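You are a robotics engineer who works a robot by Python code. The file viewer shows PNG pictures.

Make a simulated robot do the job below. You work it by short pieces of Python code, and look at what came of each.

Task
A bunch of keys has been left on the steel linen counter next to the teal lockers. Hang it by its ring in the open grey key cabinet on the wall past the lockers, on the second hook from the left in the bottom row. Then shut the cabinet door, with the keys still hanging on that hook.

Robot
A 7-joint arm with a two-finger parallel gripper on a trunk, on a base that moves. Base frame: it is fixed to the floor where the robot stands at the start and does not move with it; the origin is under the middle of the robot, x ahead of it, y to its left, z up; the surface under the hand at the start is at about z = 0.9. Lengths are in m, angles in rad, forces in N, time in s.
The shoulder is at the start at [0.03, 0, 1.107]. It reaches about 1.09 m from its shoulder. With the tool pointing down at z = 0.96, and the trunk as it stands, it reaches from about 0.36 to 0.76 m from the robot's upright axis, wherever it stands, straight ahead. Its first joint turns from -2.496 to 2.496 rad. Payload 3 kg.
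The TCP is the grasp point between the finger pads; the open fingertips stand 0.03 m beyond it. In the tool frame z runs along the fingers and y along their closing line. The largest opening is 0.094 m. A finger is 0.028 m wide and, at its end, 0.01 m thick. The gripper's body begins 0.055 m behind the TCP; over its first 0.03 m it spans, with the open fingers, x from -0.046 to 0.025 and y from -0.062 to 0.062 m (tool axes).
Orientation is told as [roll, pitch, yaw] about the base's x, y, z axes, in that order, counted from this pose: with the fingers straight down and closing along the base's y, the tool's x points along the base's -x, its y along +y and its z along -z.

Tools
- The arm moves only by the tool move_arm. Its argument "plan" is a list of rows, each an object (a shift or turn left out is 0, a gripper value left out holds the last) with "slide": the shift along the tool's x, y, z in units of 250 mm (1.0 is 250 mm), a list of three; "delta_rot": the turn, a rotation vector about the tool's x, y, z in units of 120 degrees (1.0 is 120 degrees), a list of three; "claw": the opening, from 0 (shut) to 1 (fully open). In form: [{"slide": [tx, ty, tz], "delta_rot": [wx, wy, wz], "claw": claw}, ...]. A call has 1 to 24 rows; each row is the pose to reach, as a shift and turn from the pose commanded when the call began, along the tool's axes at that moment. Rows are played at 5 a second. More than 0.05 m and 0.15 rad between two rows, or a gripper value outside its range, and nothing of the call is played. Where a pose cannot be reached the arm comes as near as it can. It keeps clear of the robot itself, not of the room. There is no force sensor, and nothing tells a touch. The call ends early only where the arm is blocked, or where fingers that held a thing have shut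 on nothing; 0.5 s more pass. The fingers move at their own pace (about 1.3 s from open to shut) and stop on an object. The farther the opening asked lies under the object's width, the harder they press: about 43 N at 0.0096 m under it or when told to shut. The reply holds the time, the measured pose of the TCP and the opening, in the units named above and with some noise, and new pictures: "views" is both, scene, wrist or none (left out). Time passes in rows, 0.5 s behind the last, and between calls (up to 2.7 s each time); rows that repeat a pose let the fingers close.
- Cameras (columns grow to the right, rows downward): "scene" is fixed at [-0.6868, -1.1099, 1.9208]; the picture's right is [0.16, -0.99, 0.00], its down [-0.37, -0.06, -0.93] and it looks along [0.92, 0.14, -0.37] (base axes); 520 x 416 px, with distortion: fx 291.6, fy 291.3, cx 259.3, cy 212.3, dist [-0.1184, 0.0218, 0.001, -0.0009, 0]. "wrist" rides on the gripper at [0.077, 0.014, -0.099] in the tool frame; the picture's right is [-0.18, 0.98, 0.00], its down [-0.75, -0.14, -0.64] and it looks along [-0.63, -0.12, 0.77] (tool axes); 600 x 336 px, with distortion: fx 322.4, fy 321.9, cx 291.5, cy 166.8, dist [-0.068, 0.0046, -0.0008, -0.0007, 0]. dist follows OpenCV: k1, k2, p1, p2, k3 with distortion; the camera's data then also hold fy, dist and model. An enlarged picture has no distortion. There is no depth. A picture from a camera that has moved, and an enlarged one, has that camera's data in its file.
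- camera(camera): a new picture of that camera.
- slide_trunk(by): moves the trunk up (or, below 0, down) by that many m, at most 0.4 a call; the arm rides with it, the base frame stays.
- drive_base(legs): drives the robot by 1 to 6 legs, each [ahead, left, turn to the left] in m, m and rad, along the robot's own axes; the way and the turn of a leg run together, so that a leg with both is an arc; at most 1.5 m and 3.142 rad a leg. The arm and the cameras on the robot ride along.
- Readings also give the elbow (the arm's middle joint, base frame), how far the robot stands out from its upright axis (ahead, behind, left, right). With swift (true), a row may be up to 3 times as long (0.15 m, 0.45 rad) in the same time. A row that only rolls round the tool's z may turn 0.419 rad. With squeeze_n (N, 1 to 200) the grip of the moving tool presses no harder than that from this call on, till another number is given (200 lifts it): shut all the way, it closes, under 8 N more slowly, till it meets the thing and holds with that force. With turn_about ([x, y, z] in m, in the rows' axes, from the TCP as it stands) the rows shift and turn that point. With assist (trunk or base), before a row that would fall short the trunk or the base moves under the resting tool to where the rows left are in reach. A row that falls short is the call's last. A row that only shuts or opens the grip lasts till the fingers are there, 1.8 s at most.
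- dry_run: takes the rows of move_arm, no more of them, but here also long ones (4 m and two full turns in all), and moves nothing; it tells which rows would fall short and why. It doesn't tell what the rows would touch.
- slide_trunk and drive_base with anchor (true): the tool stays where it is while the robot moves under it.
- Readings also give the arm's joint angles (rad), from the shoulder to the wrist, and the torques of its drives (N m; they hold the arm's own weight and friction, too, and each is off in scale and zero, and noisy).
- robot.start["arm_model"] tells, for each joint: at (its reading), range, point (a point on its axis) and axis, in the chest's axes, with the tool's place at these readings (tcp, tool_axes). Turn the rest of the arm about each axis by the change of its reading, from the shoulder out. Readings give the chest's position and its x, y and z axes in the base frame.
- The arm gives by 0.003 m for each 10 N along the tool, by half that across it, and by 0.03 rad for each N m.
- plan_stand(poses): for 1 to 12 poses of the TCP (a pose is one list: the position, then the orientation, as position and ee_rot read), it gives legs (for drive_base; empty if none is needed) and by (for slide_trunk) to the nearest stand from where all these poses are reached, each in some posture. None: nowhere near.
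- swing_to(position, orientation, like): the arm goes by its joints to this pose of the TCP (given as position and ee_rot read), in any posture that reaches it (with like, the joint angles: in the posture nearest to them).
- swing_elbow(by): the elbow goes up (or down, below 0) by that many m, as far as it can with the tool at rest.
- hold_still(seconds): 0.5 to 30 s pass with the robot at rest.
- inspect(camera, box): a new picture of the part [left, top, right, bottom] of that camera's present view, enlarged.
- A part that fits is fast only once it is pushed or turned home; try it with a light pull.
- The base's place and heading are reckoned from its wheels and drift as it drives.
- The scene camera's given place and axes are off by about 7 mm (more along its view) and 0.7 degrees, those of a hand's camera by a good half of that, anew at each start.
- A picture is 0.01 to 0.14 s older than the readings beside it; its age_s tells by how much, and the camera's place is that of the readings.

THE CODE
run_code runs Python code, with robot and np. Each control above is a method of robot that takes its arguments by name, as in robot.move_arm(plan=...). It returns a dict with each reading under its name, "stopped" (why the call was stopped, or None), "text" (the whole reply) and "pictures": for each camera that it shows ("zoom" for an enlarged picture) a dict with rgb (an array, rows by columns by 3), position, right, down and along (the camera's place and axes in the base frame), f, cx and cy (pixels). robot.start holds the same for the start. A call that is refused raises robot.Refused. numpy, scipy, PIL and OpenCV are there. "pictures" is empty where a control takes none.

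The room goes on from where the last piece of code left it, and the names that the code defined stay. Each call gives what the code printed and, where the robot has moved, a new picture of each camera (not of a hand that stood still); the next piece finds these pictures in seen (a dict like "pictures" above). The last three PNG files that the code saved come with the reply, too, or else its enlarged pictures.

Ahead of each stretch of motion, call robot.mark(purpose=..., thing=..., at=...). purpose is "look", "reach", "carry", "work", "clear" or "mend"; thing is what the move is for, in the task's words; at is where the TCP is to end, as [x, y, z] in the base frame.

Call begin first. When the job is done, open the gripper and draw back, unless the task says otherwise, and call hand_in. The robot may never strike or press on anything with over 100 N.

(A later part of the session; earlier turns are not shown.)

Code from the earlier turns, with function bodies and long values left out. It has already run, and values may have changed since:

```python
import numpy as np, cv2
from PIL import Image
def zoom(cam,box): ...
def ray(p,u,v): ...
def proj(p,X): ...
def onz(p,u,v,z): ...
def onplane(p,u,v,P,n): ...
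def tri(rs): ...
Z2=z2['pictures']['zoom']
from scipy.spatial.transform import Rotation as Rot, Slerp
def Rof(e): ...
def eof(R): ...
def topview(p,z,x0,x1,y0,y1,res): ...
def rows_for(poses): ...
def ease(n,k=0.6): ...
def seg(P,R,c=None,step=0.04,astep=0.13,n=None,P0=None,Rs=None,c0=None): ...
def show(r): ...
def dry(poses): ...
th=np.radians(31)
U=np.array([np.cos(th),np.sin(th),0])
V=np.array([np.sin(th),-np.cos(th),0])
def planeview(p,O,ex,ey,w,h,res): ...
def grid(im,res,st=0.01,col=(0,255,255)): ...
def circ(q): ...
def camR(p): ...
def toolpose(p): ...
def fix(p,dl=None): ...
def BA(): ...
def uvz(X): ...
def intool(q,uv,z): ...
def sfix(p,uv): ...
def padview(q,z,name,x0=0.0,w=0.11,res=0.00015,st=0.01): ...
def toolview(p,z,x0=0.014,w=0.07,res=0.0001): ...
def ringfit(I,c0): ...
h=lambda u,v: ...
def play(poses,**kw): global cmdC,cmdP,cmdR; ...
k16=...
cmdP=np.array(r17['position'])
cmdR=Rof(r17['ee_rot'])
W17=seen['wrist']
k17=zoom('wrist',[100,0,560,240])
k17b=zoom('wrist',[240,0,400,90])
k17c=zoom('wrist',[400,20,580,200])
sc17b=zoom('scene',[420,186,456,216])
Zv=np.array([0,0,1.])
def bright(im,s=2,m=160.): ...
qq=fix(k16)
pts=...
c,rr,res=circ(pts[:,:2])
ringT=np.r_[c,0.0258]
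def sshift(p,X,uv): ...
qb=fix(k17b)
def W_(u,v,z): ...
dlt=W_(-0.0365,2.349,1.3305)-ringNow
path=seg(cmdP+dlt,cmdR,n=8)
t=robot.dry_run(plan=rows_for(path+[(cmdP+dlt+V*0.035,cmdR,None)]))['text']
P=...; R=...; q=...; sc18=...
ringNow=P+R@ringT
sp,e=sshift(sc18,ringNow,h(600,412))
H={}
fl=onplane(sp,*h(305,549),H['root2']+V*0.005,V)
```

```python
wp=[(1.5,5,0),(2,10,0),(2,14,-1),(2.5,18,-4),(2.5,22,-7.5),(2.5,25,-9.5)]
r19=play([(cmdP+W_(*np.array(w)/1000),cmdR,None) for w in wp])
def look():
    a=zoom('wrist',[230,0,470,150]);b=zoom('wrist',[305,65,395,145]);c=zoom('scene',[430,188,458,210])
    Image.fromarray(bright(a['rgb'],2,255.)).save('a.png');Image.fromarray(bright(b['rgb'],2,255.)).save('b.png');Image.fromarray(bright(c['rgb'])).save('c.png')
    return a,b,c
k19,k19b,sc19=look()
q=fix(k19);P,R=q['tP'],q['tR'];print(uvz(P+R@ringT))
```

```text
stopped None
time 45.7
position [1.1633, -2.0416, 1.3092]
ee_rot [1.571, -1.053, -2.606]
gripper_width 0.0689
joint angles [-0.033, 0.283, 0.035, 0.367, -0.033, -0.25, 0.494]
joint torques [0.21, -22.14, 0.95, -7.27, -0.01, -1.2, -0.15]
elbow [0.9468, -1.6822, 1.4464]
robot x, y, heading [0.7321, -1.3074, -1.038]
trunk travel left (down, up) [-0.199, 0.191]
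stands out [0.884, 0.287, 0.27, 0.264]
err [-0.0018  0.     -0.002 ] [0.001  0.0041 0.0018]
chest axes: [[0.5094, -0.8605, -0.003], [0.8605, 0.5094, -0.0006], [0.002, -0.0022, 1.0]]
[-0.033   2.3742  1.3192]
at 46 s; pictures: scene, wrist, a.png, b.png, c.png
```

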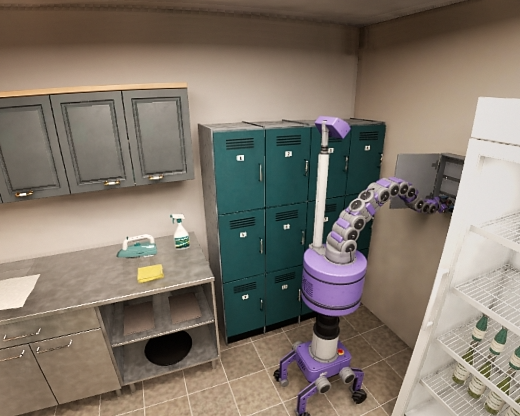

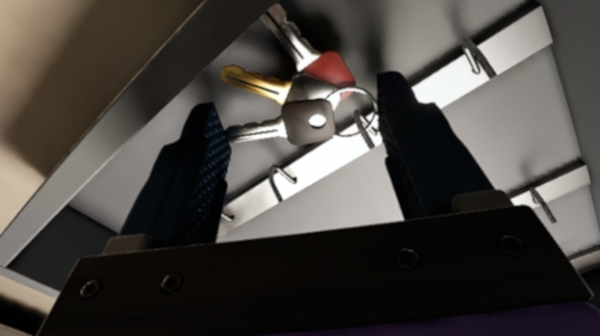

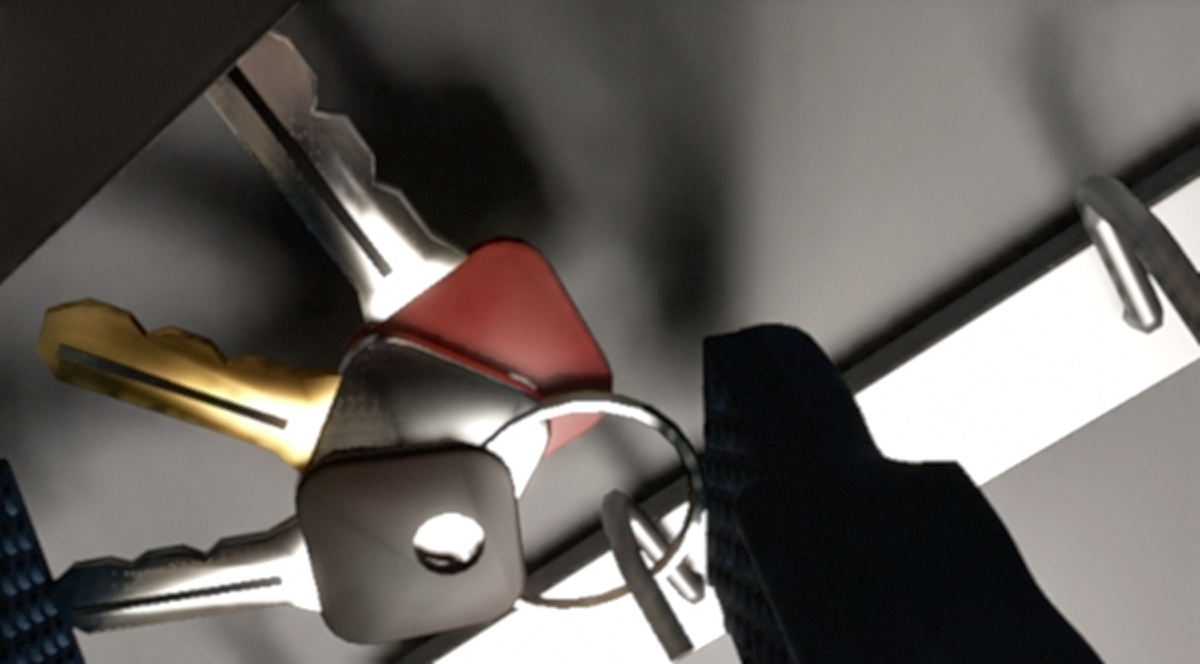

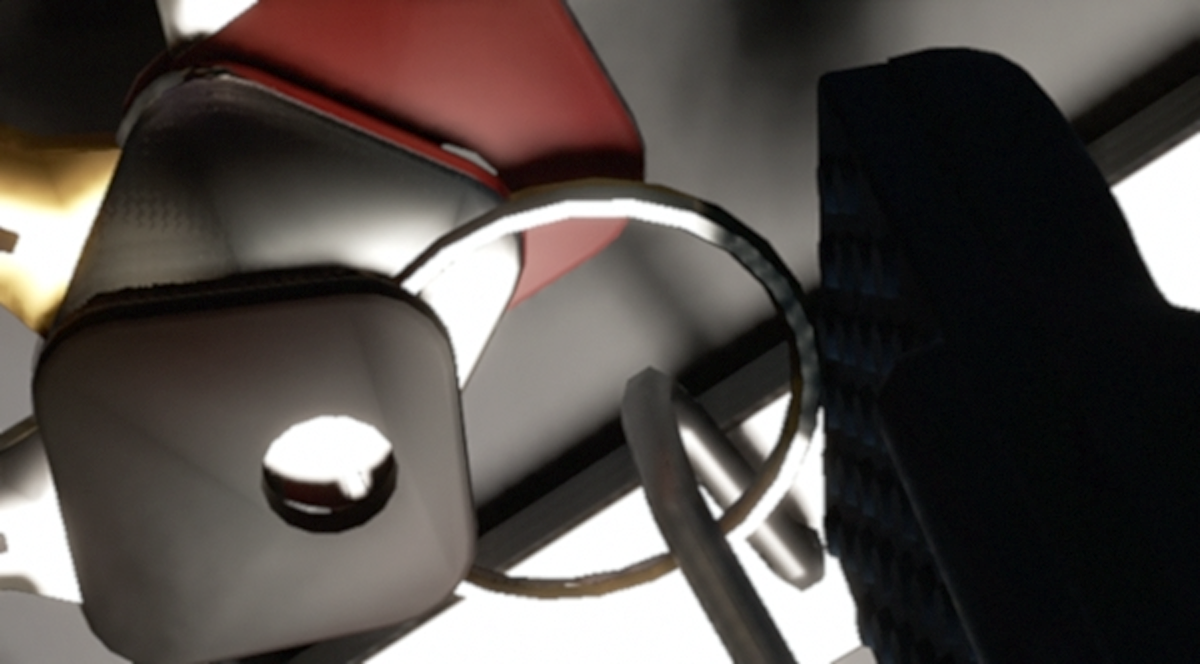

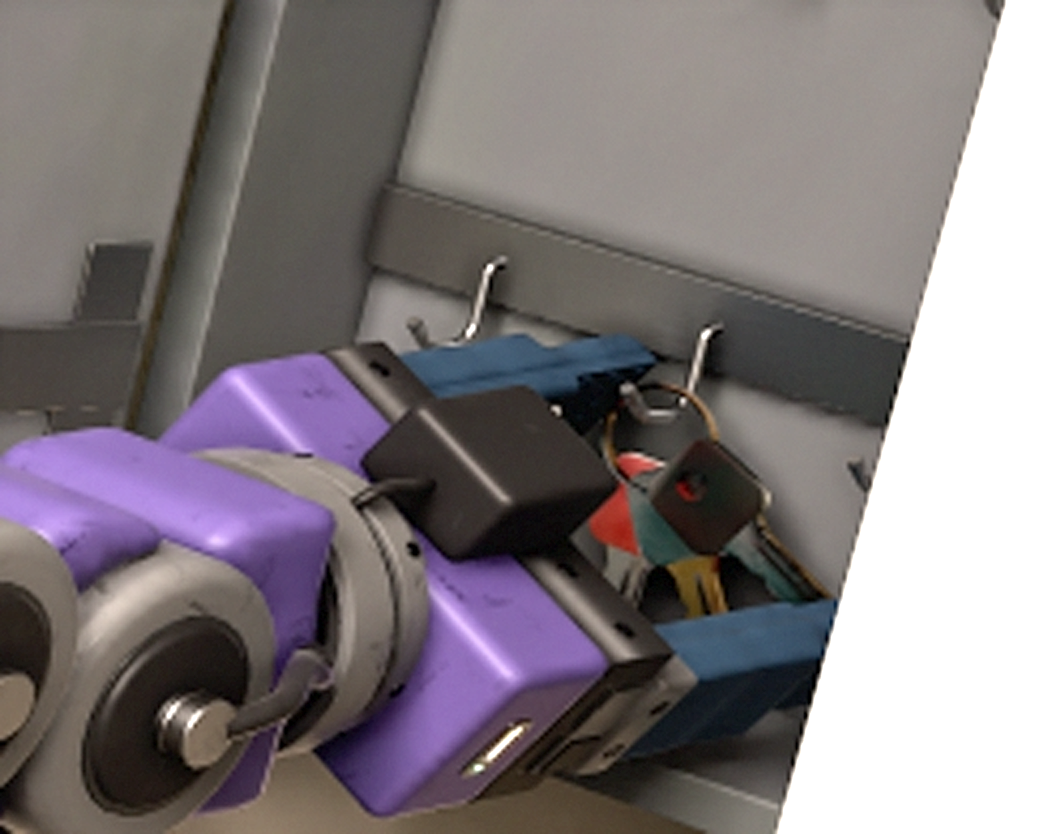

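```python
G=cmdP-Zv*0.0015+V*0.0005
robot.mark(purpose='clear',thing='bunch of keys',at=G.tolist())
r20=play([(G,cmdR,None),(G,cmdR,0.85)])
k20,k20b,sc20=look()
```

```text
stopped None
time 46.5
position [1.1641, -2.044, 1.3072]
ee_rot [1.57, -1.056, -2.604]
gripper_width 0.0799
joint angles [-0.031, 0.284, 0.035, 0.365, -0.033, -0.248, 0.494]
joint torques [-0.32, -20.6, 0.89, -5.46, 0.05, -0.91, -0.17]
elbow [0.9447, -1.6815, 1.4474]
robot x, y, heading [0.7321, -1.3074, -1.038]
trunk travel left (down, up) [-0.199, 0.191]
stands out [0.886, 0.287, 0.27, 0.264]
err [-0.0013 -0.0019 -0.0025] [-0.0001  0.0069  0.0029]
chest axes: [[0.5094, -0.8605, -0.003], [0.8605, 0.5094, -0.0006], [0.002, -0.0023, 1.0]]
at 47 s; pictures: scene, wrist, a.png, b.png, c.png
```

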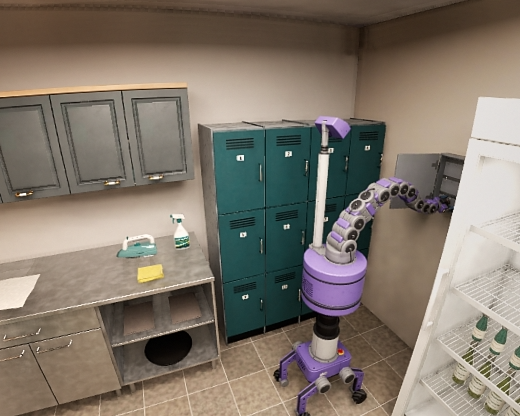

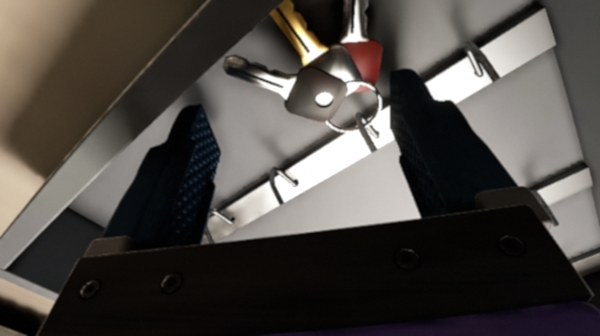

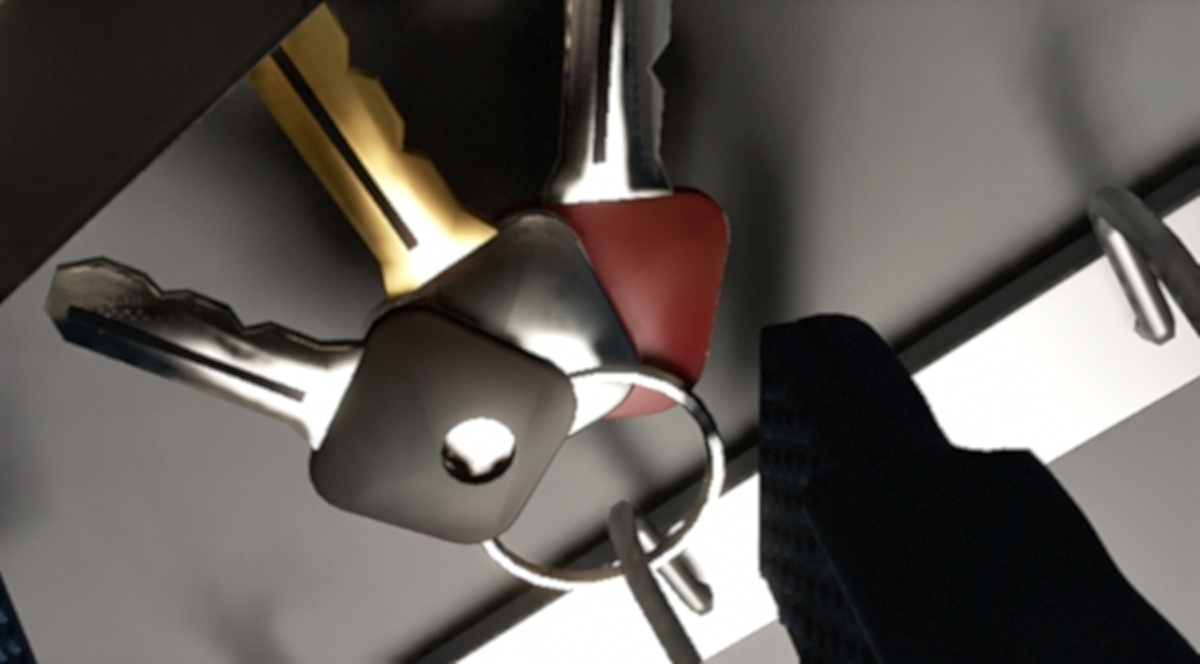

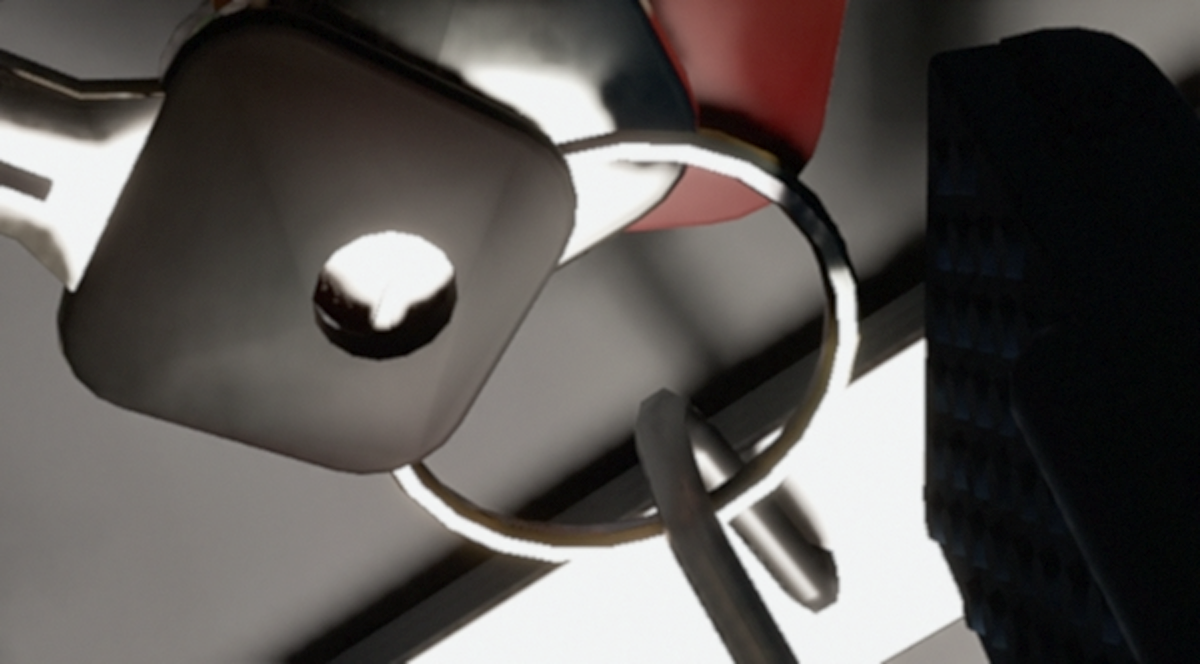

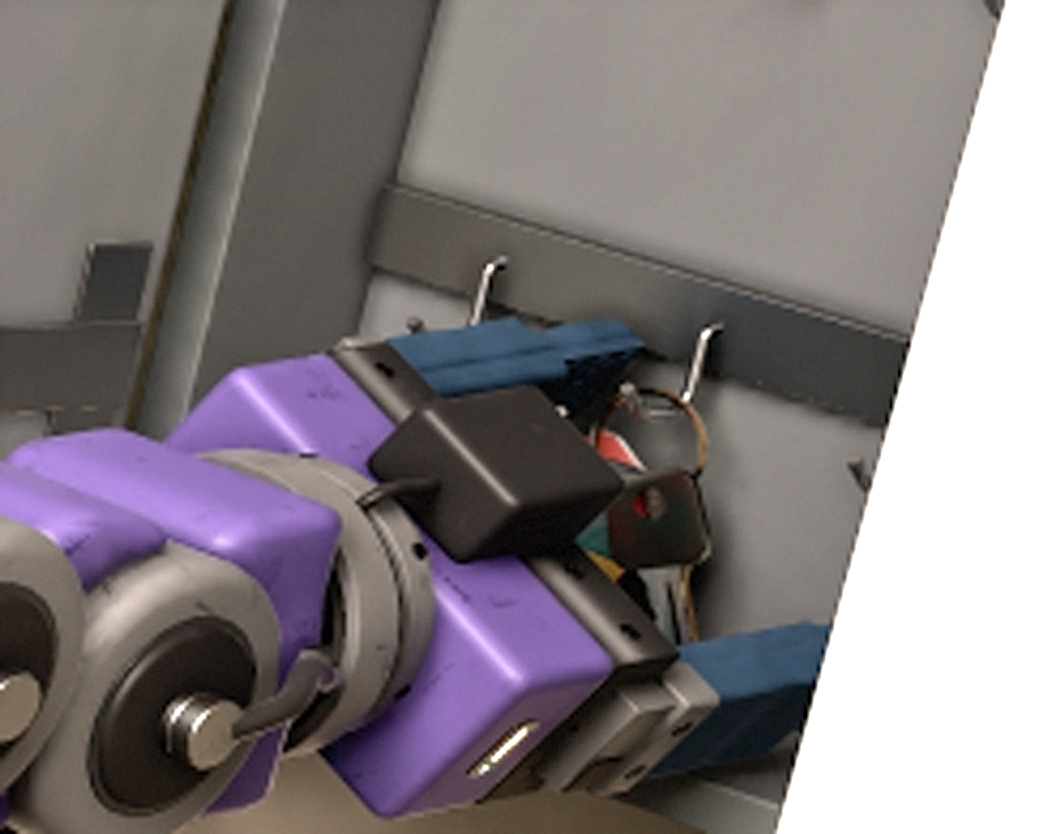

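```python
zd=dict(Z2);zd['position']=sp['position']
fV=onplane(sp,*h(150,581),fl,U)@V;print('front',fV)
ht=onplane(zd,304,89,V*fV,V);hb=onplane(zd,247,339,V*fV,V);print(uvz(ht),uvz(hb))
for n,uv,z in (('top in',(93,96),ht[2]),('top out',(88,95),ht[2]),('bot in',(50,350),hb[2]),('bot out',(44,347),hb[2])): print(n,uvz(onz(zd,*uv,z)))
qa=fix(k17)
print('cab outer right bottom',uvz(onplane(qa,*h(14,271),V*fV,V)),'inner',uvz(onplane(qa,*h(60,275),V*fV,V)))
qc=fix(k17c)
tl=onplane(qc,*h(877,541),V*fV,V);print('top left',uvz(tl))
print('door top edge',uvz(onz(qc,*h(906,600),ht[2])),uvz(onz(qc,*h(1020,662),ht[2])),uvz(onz(fix(W17),599,221,ht[2])))
print('robot',uvz(np.r_[r20['robot x, y, heading'][:2],0]),uvz(cmdP))
dz=zoom('scene',[380,146,430,216])
Image.fromarray(bright(dz['rgb'],2,200.)).save('door.png')
```

```text
front 2.3396199379841285
[0.0687 2.3396 1.6031] [0.0635 2.3396 1.2414]
top in [0.1365 2.0307 1.6031]
top out [0.1446 2.0305 1.6031]
bot in [0.1374 2.0383 1.2414]
bot out [0.1499 2.0396 1.2414]
cab outer right bottom [-0.2341  2.3396  1.2501] inner [-0.2223  2.3396  1.2622]
top left [0.0529 2.3396 1.6115]
door top edge [0.047  2.3095 1.6031] [0.0581 2.2775 1.6031] [0.0691 2.2438 1.6031]
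robot [-0.0458  1.4977  0.    ] [-0.0528  2.3506  1.3097]
at 47 s; pictures: door.png
```

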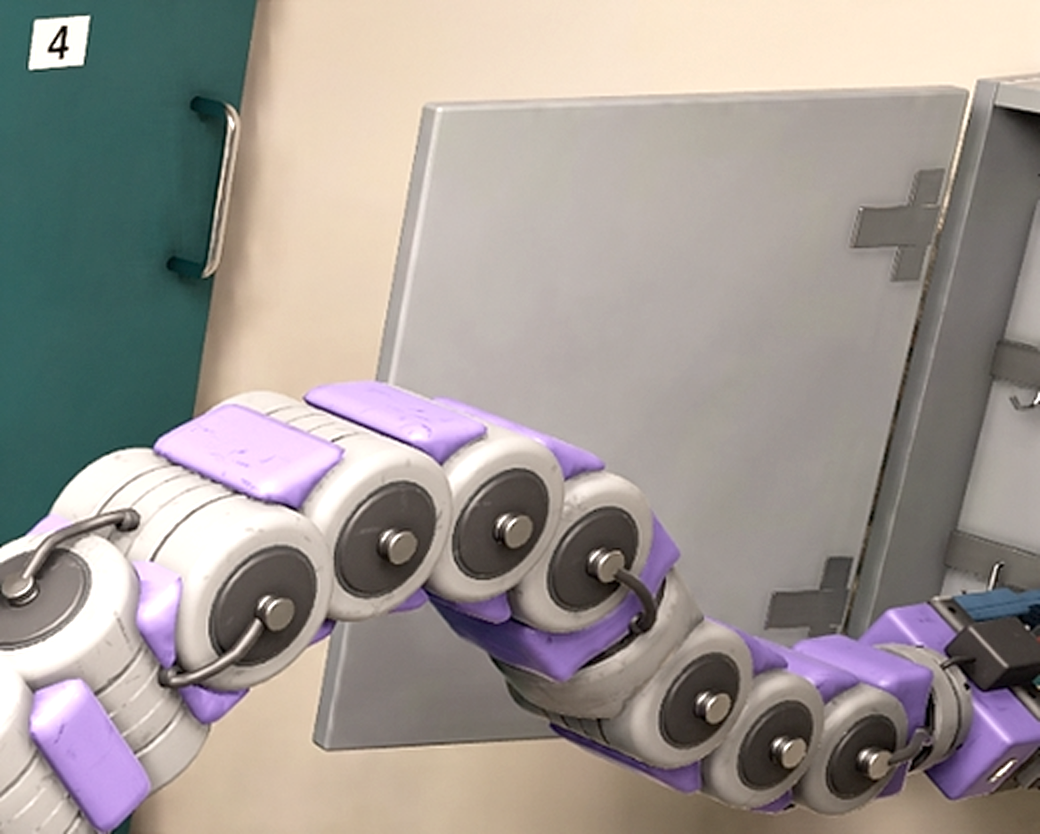

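```python
from scipy.interpolate import CubicSpline,PchipInterpolator
hd=th-np.pi/2
def Rt(pd,yw=0,roll=0): return Rof([0,-np.pi/2+np.radians(pd),hd+np.radians(yw)])@Rot.from_rotvec([0,0,np.radians(roll)]).as_matrix()
def spline(Ps_,Rs_,n,cs=None,k=0.6):
    Ps_=np.array(Ps_);s_=np.r_[0,np.cumsum(np.linalg.norm(np.diff(Ps_,axis=0),axis=1))];s_/=s_[-1]
    f=PchipInterpolator(s_,np.array([uvz(p) for p in Ps_]));sl=Slerp(s_,Rot.from_matrix(Rs_))
    return [(W_(*f(t)),sl(min(t,1)).as_matrix(),None if cs is None else float(np.interp(t,s_,cs))) for t in ease(n,k)]
back=seg(cmdP-V*0.09+Zv*0.006,cmdR,n=6)
Pb=back[-1][0]
for pd,z in ((25,1.36),(35,1.36),(25,1.48),(15,1.5)):
    way=spline([Pb,W_(-0.035,2.12,(z+1.32)/2),W_(0.02,2.01,z),W_(0.13,1.975,z),W_(0.225,2.0,z)],[cmdR,Rt(pd*0.6,0,15),Rt(pd,3),Rt(pd,8),Rt(pd,8)],18,[0.85,0.3,0.15,0.15,0.15])
    print(pd,z,robot.dry_run(plan=rows_for(back+way))['text'])
```

```text
25 1.36 every row is in reach
35 1.36 every row is in reach
25 1.48 every row is in reach
15 1.5 every row is in reach
at 47 s; pictures: scene, wrist
```

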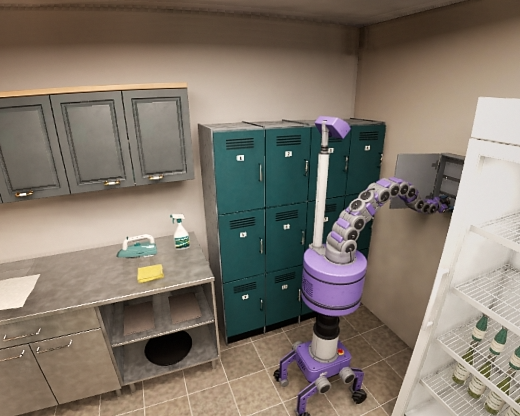

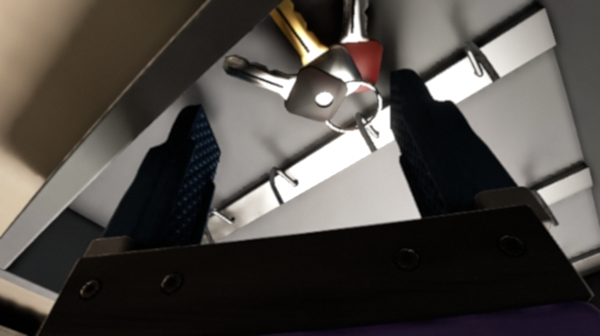

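```python
back=seg(cmdP-V*0.12+Zv*0.008,cmdR,n=6);Pb=back[-1][0]
robot.mark(purpose='clear',thing='bunch of keys',at=Pb.tolist())
r21=play(back,squeeze_n=200)
k21=zoom('wrist',[180,0,440,130]);sc21=zoom('scene',[430,188,458,210])
q=fix(k21)
im=planeview(fix(zoom('wrist',[120,0,520,200])),W_(-0.034,2.374,1.31),-U,-Zv,0.2,0.16,0.0002);Image.fromarray(im).save('a.png')
Image.fromarray(bright(sc21['rgb'])).save('c.png')
```

```text
stopped None
time 48.2
position [1.1021, -1.9365, 1.3165]
ee_rot [1.572, -1.057, -2.604]
gripper_width 0.0799
joint angles [-0.012, 0.176, 0.038, 0.524, -0.033, -0.351, 0.464]
joint torques [0.06, -17.67, 1.05, -4.62, -0.06, -0.96, -0.16]
elbow [0.9038, -1.6194, 1.4977]
robot x, y, heading [0.7321, -1.3073, -1.038]
trunk travel left (down, up) [-0.199, 0.191]
stands out [0.763, 0.287, 0.27, 0.264]
err [-0.0015  0.0027 -0.0012] [-0.0014  0.0073  0.0047]
chest axes: [[0.5094, -0.8605, -0.0025], [0.8605, 0.5094, -0.0006], [0.0018, -0.0018, 1.0]]
at 48 s; pictures: scene, wrist, a.png, c.png
```

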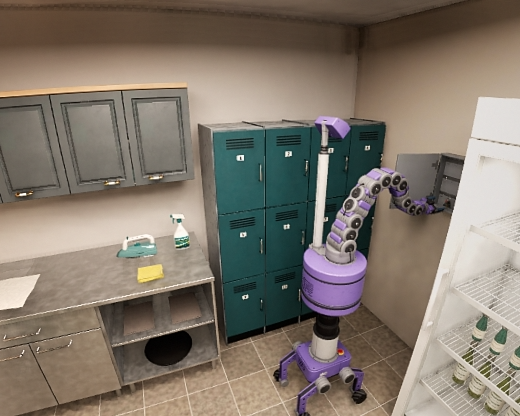

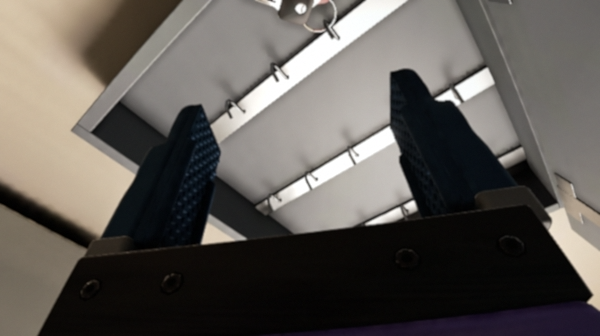

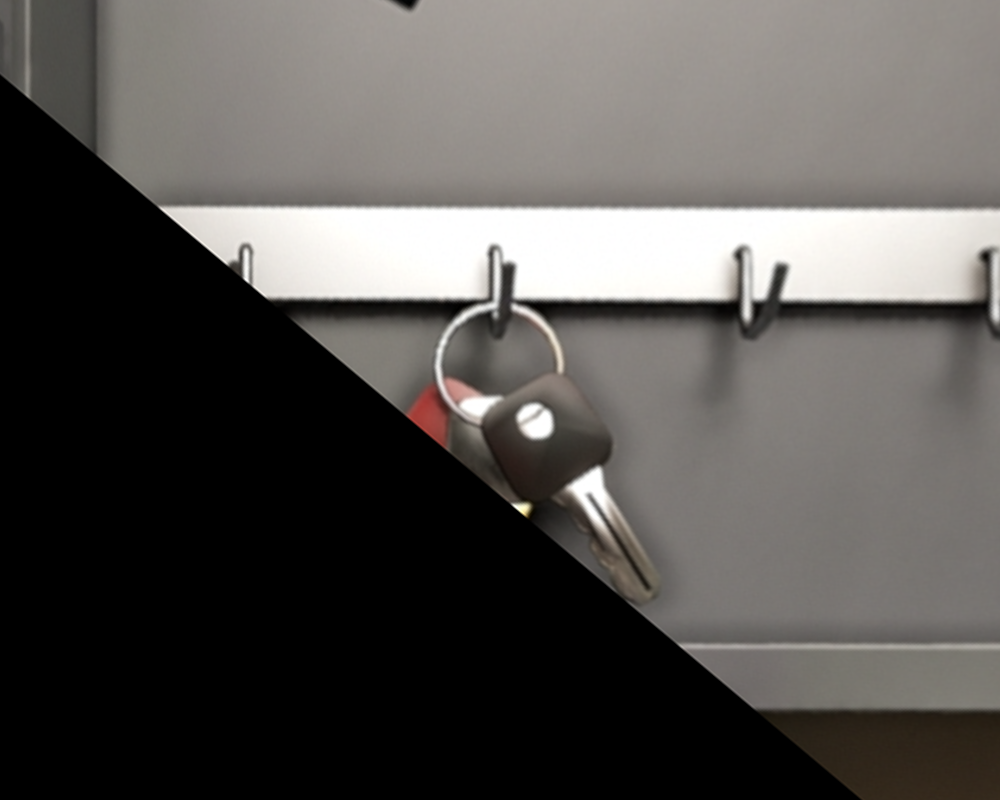

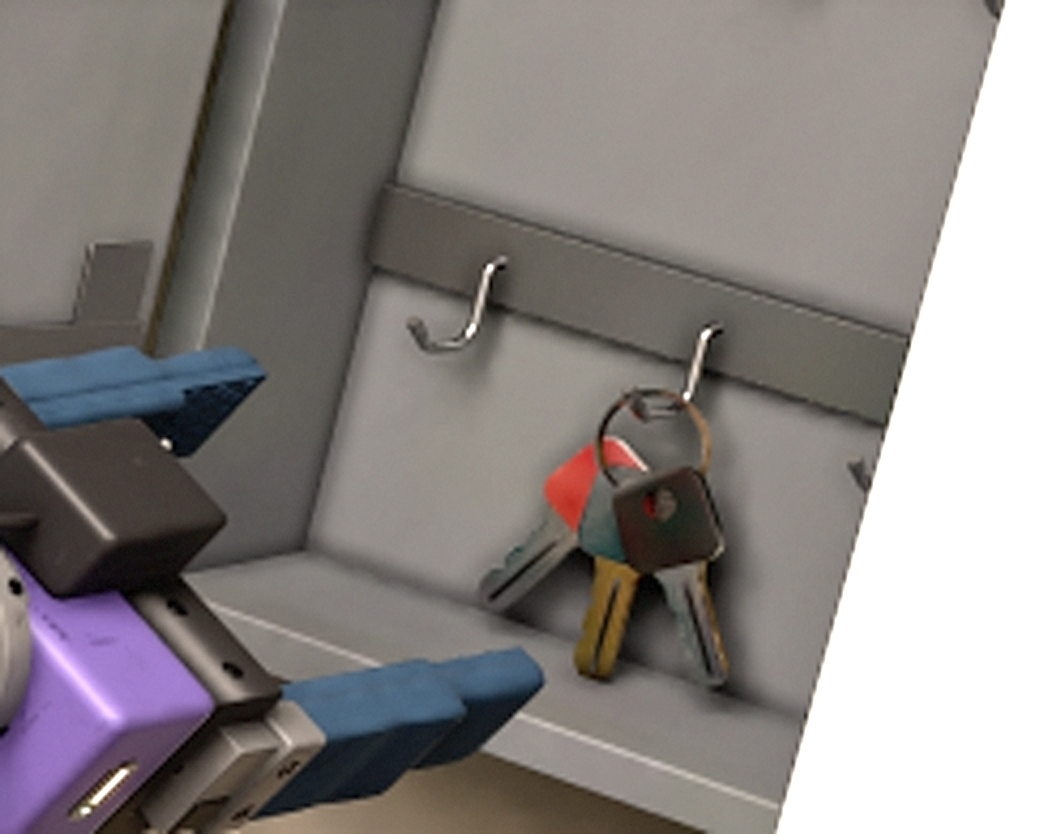

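```python
o=q['position']
def wr(u,v):
    X=W_(-0.034,2.374,1.31)-U*(u-500)*0.0002-Zv*(v-400)*0.0002;d=X-o;return o,d/np.linalg.norm(d)
Xs={}
for n,a,b in (('tip2',(629,393),(510,266)),('root2',(720,328),(494,253)),('tip3',(854,467),(783,267)),('ring',(654,443),(499,364)),('blacktip',(716,686),(650,599)),('hole',(661,503),(535,422))):
    X,er=tri([ray(sp,*h(*a)),wr(*b)]);Xs[n]=X;print(n,uvz(X),er[0])
for n,uv in dict(bend=(689,398),b2=(676,411),low=(645,416)).items(): print(n,uvz(onplane(sp,*h(*uv),Xs['tip2'],U)))
print('brass tip',uvz(onplane(sp,*h(592,679),Xs['ring'],V)),'red',uvz(onplane(sp,*h(484,606),Xs['ring']+V*0.003,V)))
# floor front edge: a horizontal line along U seen by both cameras
def vz(r):
    o_,d_=r;return np.array([o_@V,o_[2]]),np.array([d_@V,d_[2]])
for a,b in (((600,745),(800,645)),((600,790),(800,711))):
    o1,d1=vz(ray(sp,*h(*a)));o2,d2=vz(wr(*b));t=np.linalg.solve(np.c_[d1,-d2],o2-o1);print('floor edge',o1+d1*t[0])
cc=zoom('scene',[440,195,452,209]);Image.fromarray(bright(cc['rgb'],2)).save('c.png')
kk=zoom('wrist',[285,0,365,50]);Image.fromarray(bright(kk['rgb'],2,255.)).save('b.png')
a_=sc20['rgb'].mean(2);b_=sc21['rgb'].mean(2)
Image.fromarray(bright(np.stack([a_,b_,b_],2).astype(np.uint8)[150:360,230:400],4)).save('cmp.png')
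```

```text
tip2 [-0.0345  2.3603  1.332 ] 0.0002796414012086102
root2 [-0.0342  2.3871  1.344 ] 0.00010683542660471937
tip3 [-0.0865  2.3609  1.3315] 0.0008998756585605708
ring [-0.0339  2.3751  1.3175] 6.192357280886453e-06
blacktip [-0.0638  2.3715  1.2693] 0.0008913010574396976
hole [-0.0407  2.3724  1.3053] 4.1932772650941645e-05
bend [-0.0345  2.3823  1.3277]
b2 [-0.0345  2.3789  1.325 ]
low [-0.0345  2.3685  1.3251]
brass tip [-0.0343  2.3751  1.2591] red [-0.0034  2.3781  1.2663]
floor edge [2.3331 1.2602]
floor edge [2.3356 1.2491]
at 48 s; pictures: c.png, b.png, cmp.png
```

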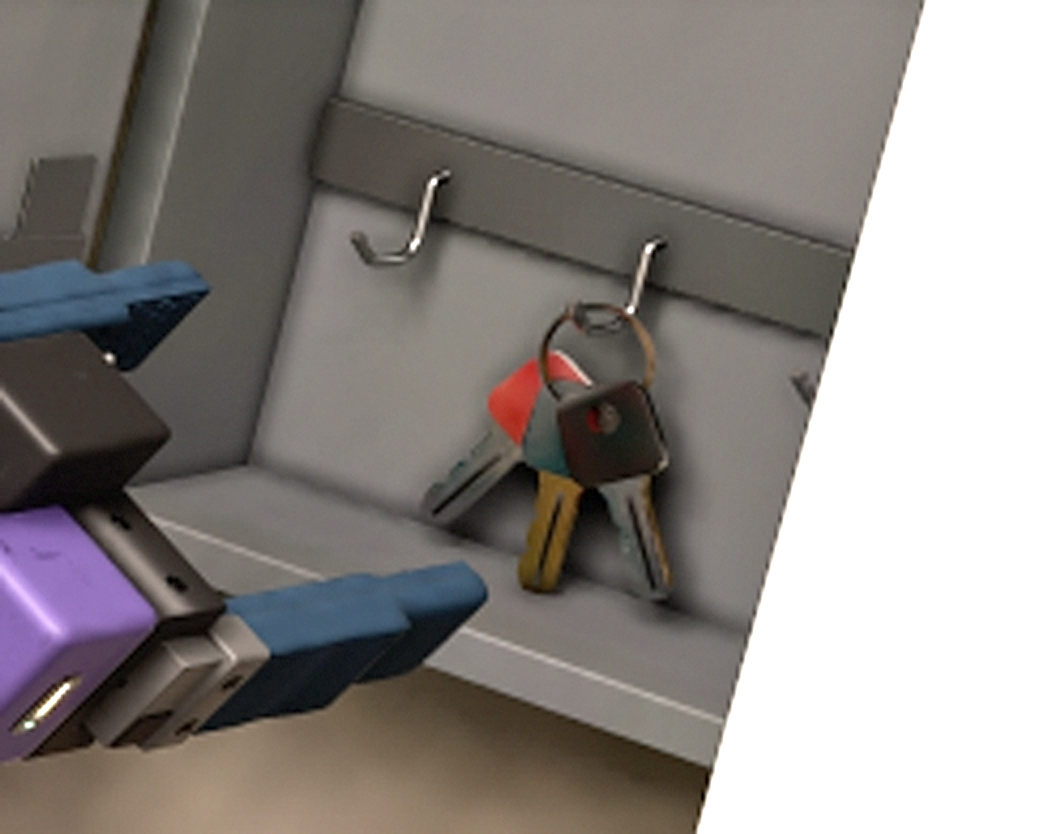

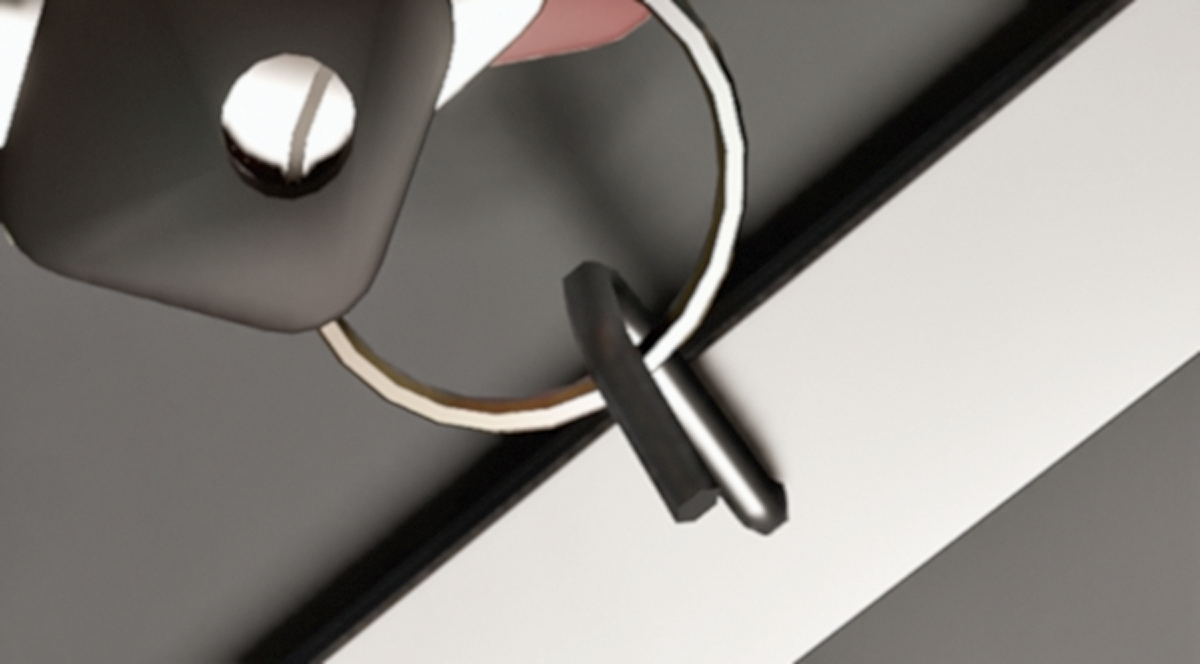

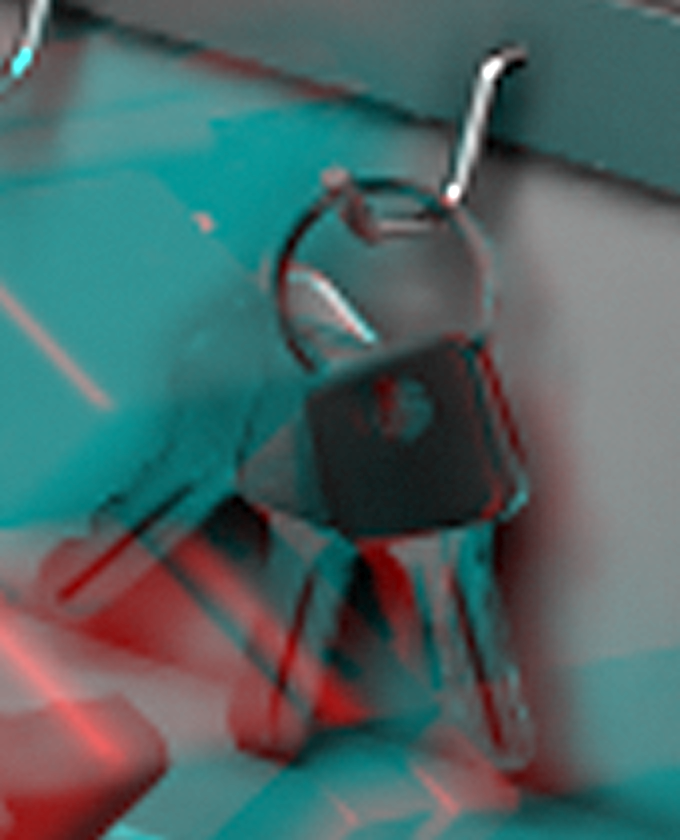

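```python
pd,z=25,1.36
way=spline([cmdP,W_(-0.035,2.11,1.34),W_(0.02,2.01,z),W_(0.13,1.975,z),W_(0.225,2.01,z)],[cmdR,Rt(pd*0.6,0,15),Rt(pd,3),Rt(pd,8),Rt(pd,8)],16,[0.85,0.3,0.15,0.15,0.15])
t=robot.dry_run(plan=rows_for(way))['text'];print(t)
if t.startswith('every'):
    robot.mark(purpose='reach',thing='cabinet door',at=way[-1][0].tolist())
    r22=play(way,views='wrist')
    W22=r22['pictures']['wrist'];print(uvz(fix(W22)['tP']),uvz(fix(W22)['position']))
    Image.fromarray(bright(W22['rgb'],2,255.)).save('a.png')
    sc22=zoom('scene',[370,140,470,220]);Image.fromarray(bright(sc22['rgb'],2,200.)).save('c.png')
```

```text
every row is in reach
stopped None
time 53.4
position [1.2296, -1.6074, 1.3582]
ee_rot [-0.012, -1.131, -0.875]
gripper_width 0.0154
joint angles [-0.75, 0.024, -0.056, 0.552, 1.319, -0.169, -0.892]
joint torques [0.43, -11.74, 0.79, -5.62, -0.7, -0.55, -0.14]
elbow [0.9337, -1.3637, 1.6034]
robot x, y, heading [0.7321, -1.3074, -1.038]
trunk travel left (down, up) [-0.199, 0.191]
stands out [0.549, 0.288, 0.319, 0.264]
err [ 0.0015 -0.0004 -0.0018] [-0.0006  0.0061  0.0043]
chest axes: [[0.5094, -0.8605, -0.0013], [0.8605, 0.5094, -0.002], [0.0024, -0.0001, 1.0]]
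[0.2258 2.0095 1.3578] [0.2202 1.8904 1.3298]
at 53 s; pictures: scene, wrist, a.png, c.png
```

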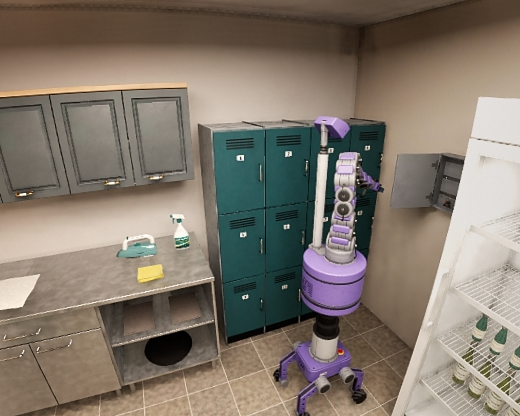

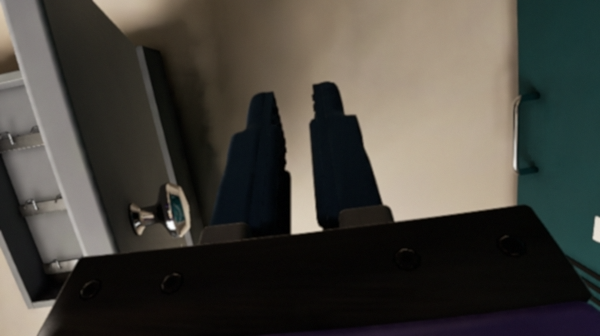

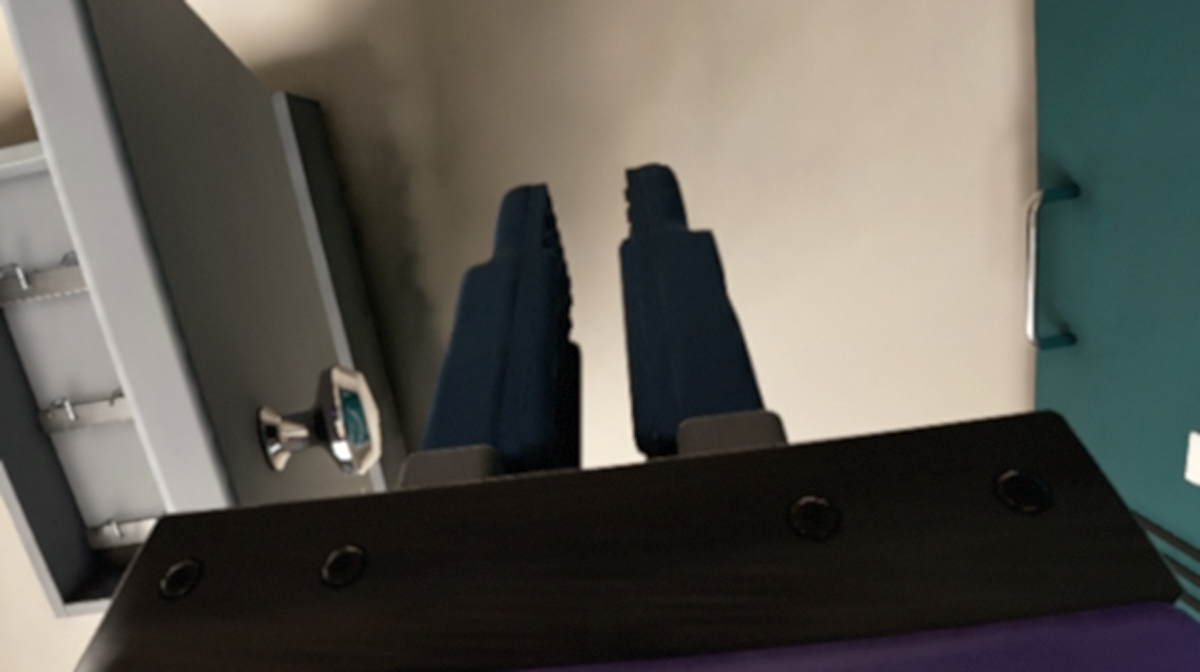

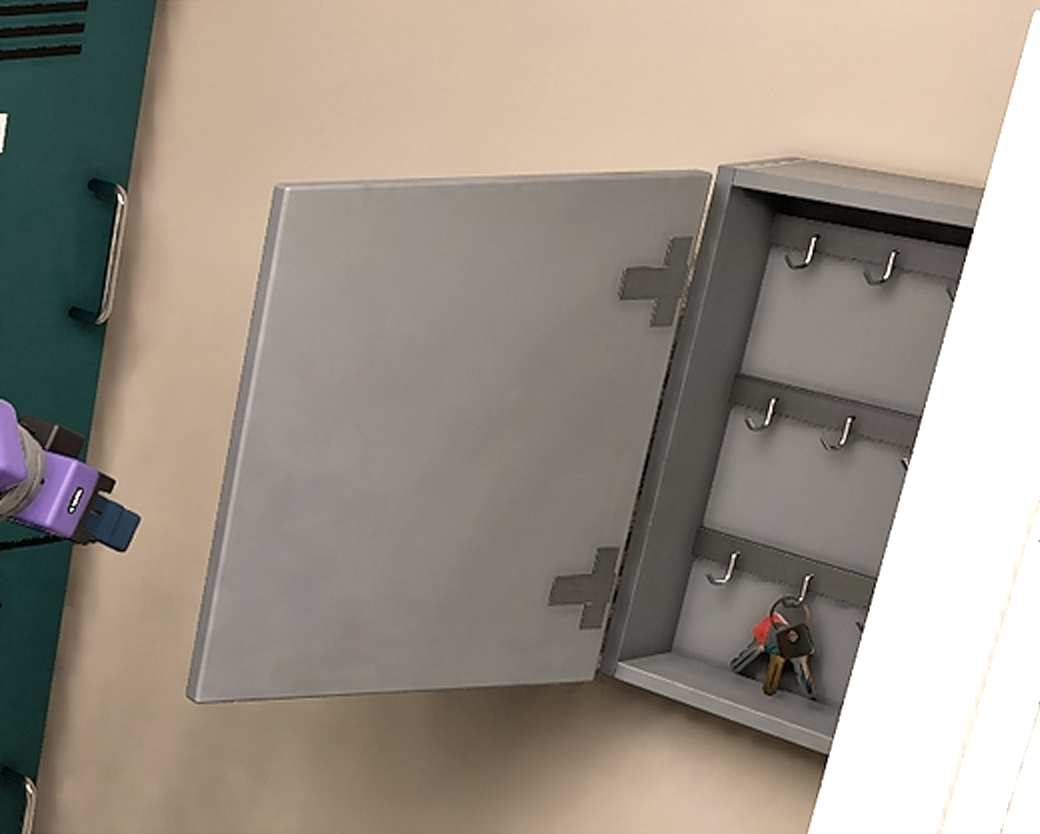

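```python
q=fix(W22);sd=dict(sc22);sd['position']=sp['position']
def uv2(r):
    o_,d_=r;return uvz(o_)[:2],uvz(d_)[:2]
def vert(r1,r2):
    o1,d1=uv2(r1);o2,d2=uv2(r2);t=np.linalg.solve(np.c_[d1,-d2],o2-o1);return o1+d1*t[0]
ein=vert(ray(sd,*h(240,440)),ray(q,*h(88,285)));print('free inner',ein,vert(ray(sd,*h(240,440)),ray(q,*h(165,505))))
eout=vert(ray(sd,*h(231,440)),ray(q,*h(166,285)));print('free outer',eout)
print('cab corner',vert(ray(sd,*h(722,168)),ray(q,*h(286,93))),'rear',uvz(onz(q,*h(320,101),1.249)),uvz(onz(q,*h(286,92),1.249)))
print('door bottom outer',uvz(onz(q,*h(272,93),1.251)),uvz(onz(q,*h(184,0),1.251)))
a=onz(q,*h(272,93),1.251);dv=W_(*eout,1.251)-a;nrm=np.cross(Zv,dv);nrm/=np.linalg.norm(nrm)
if nrm@U<0:nrm=-nrm
kb=onplane(q,*h(271,437),a,nrm);print('knob base',uvz(kb),uvz(nrm),np.linalg.norm(dv))
print('knob top',uvz(onplane(q,*h(362,418),kb,dv/np.linalg.norm(dv))),uvz(onplane(q,*h(337,367),kb,dv/np.linalg.norm(dv))))
print('inner hinge edge',uvz(onplane(sd,*h(711,176),W_(*ein,0),nrm)))
```

```text
free inner [0.1258 2.0192] [0.1256 2.019 ]
free outer [0.1382 2.0249]
cab corner [0.0632 2.338 ] rear [0.0588 2.4202 1.249 ] [0.0569 2.3564 1.249 ]
door bottom outer [0.0538 2.339  1.251 ] [0.1069 2.1347 1.251 ]
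knob base [0.125  2.074  1.3931] [ 0.9657  0.2595 -0.    ] 0.32525431417215395
knob top [0.1512 2.081  1.3943] [0.1481 2.0802 1.3766]
inner hinge edge [0.0483 2.3077 1.6061]
at 53 s; pictures: none, as the robot has not moved
```

```python
Hn=W_(0.063,2.317,1.31)
def doorpose(al,gap=0.0):
    a=np.radians(al);d_=-U*np.cos(a)-V*np.sin(a);n_=U*np.sin(a)-V*np.cos(a)
    R_=Rt(np.interp(al,[0,104],[10,25]),float(PchipInterpolator([0,60,110],[-8,-26,-22])(max(al,0))))
    r=np.interp(al,[0,104],[0.25,0.26])
    tip=Hn+d_*r+n_*(gap+0.0175*abs(R_[:,1]@n_)+0.014*abs(R_[:,0]@n_))
    return tip-R_[:,2]*0.03,R_,None
p0=doorpose(104.5,0.012)
app=spline([cmdP,(cmdP+p0[0])/2+U*0.006+V*0.008,p0[0]],[cmdR,Rt(25,-7),p0[1]],6)
arc=[doorpose(104.5+(7-104.5)*t) for t in ease(24,0.7)]
print(uvz(p0[0]),uvz(arc[-1][0]))
t=robot.dry_run(plan=rows_for(app+arc[1::2]+[doorpose(0)]))['text'];print(t)
if t.startswith('every'):
    robot.mark(purpose='reach',thing='cabinet door',at=p0[0].tolist())
    r23=play(app)
    if not r23['stopped']:
        robot.mark(purpose='work',thing='cabinet door',at=doorpose(0)[0].tolist())
        r24=play(arc)
        sc24=zoom('scene',[400,140,480,220]);Image.fromarray(bright(sc24['rgb'],2,200.)).save('c.png')
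```

```text
[0.168  2.0478 1.3227] [-0.1795  2.2536  1.3157]
every row is in reach
stopped None
time 55.1
position [1.1992, -1.6703, 1.3238]
ee_rot [-0.001, -1.136, -1.431]
gripper_width 0.0154
joint angles [-0.864, 0.103, 0.068, 0.487, 1.607, -0.372, -0.986]
joint torques [-0.19, -12.66, -0.9, -3.86, -1.23, -0.31, -0.14]
elbow [0.9999, -1.4052, 1.5757]
robot x, y, heading [0.7321, -1.3074, -1.038]
trunk travel left (down, up) [-0.199, 0.191]
stands out [0.589, 0.288, 0.356, 0.264]
err [ 0.0004 -0.0015  0.0011] [-0.0016  0.0002  0.0024]
chest axes: [[0.5094, -0.8605, -0.0016], [0.8605, 0.5094, -0.0024], [0.0029, -0.0002, 1.0]]
stopped None
time 61.0
position [1.0059, -2.0241, 1.3173]
ee_rot [0.008, -1.379, -1.235]
gripper_width 0.0154
joint angles [0.052, 0.185, 0.154, 0.452, 0.035, -0.208, -0.288]
joint torques [0.12, -17.52, -0.48, -5.26, -0.22, -0.89, -0.18]
elbow [0.8397, -1.6581, 1.5075]
robot x, y, heading [0.7321, -1.3074, -1.038]
trunk travel left (down, up) [-0.199, 0.191]
stands out [0.793, 0.287, 0.27, 0.264]
err [-0.001   0.      0.0016] [ 0.0002 -0.0016  0.0024]
chest axes: [[0.5094, -0.8605, -0.0025], [0.8605, 0.5094, 0.0], [0.0012, -0.0021, 1.0]]
at 61 s; pictures: scene, wrist, c.png
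```

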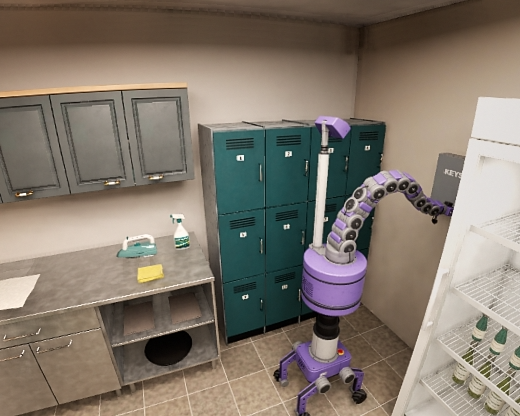

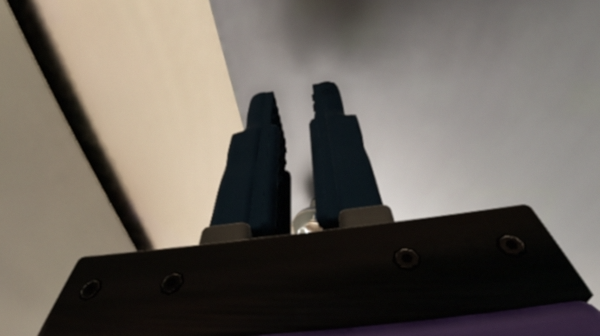

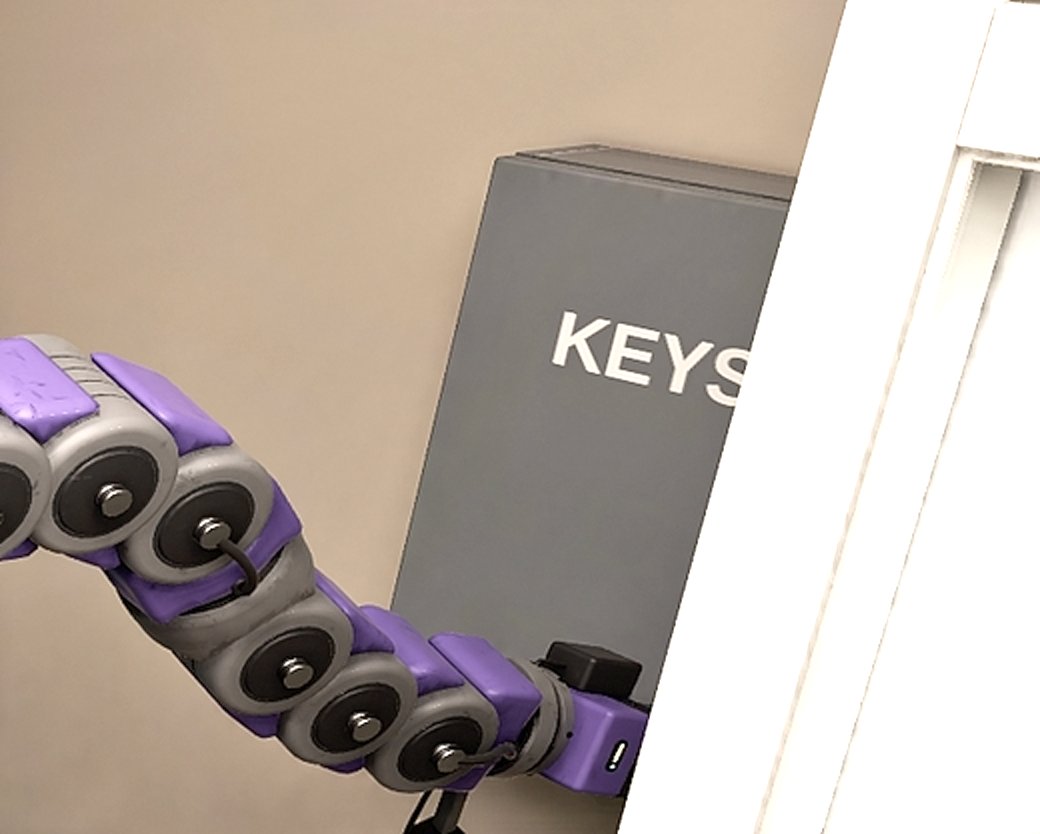

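```python
ct=zoom('scene',[436,146,468,170]);Image.fromarray(bright(ct['rgb'],2,170.)).save('c.png')
q=fix(seen['wrist'])
for uv in ((210,0),(243,125)): print(uvz(onplane(q,*uv,W_(-0.2365,0,0),U)))
print('tips',uvz(q['tP']+q['tR'][:,2]*0.03))
```

```text
[-0.2365  2.3284  1.2564]
[-0.2365  2.3276  1.3316]
tips [-0.185   2.2799  1.3103]
at 61 s; pictures: c.png
```

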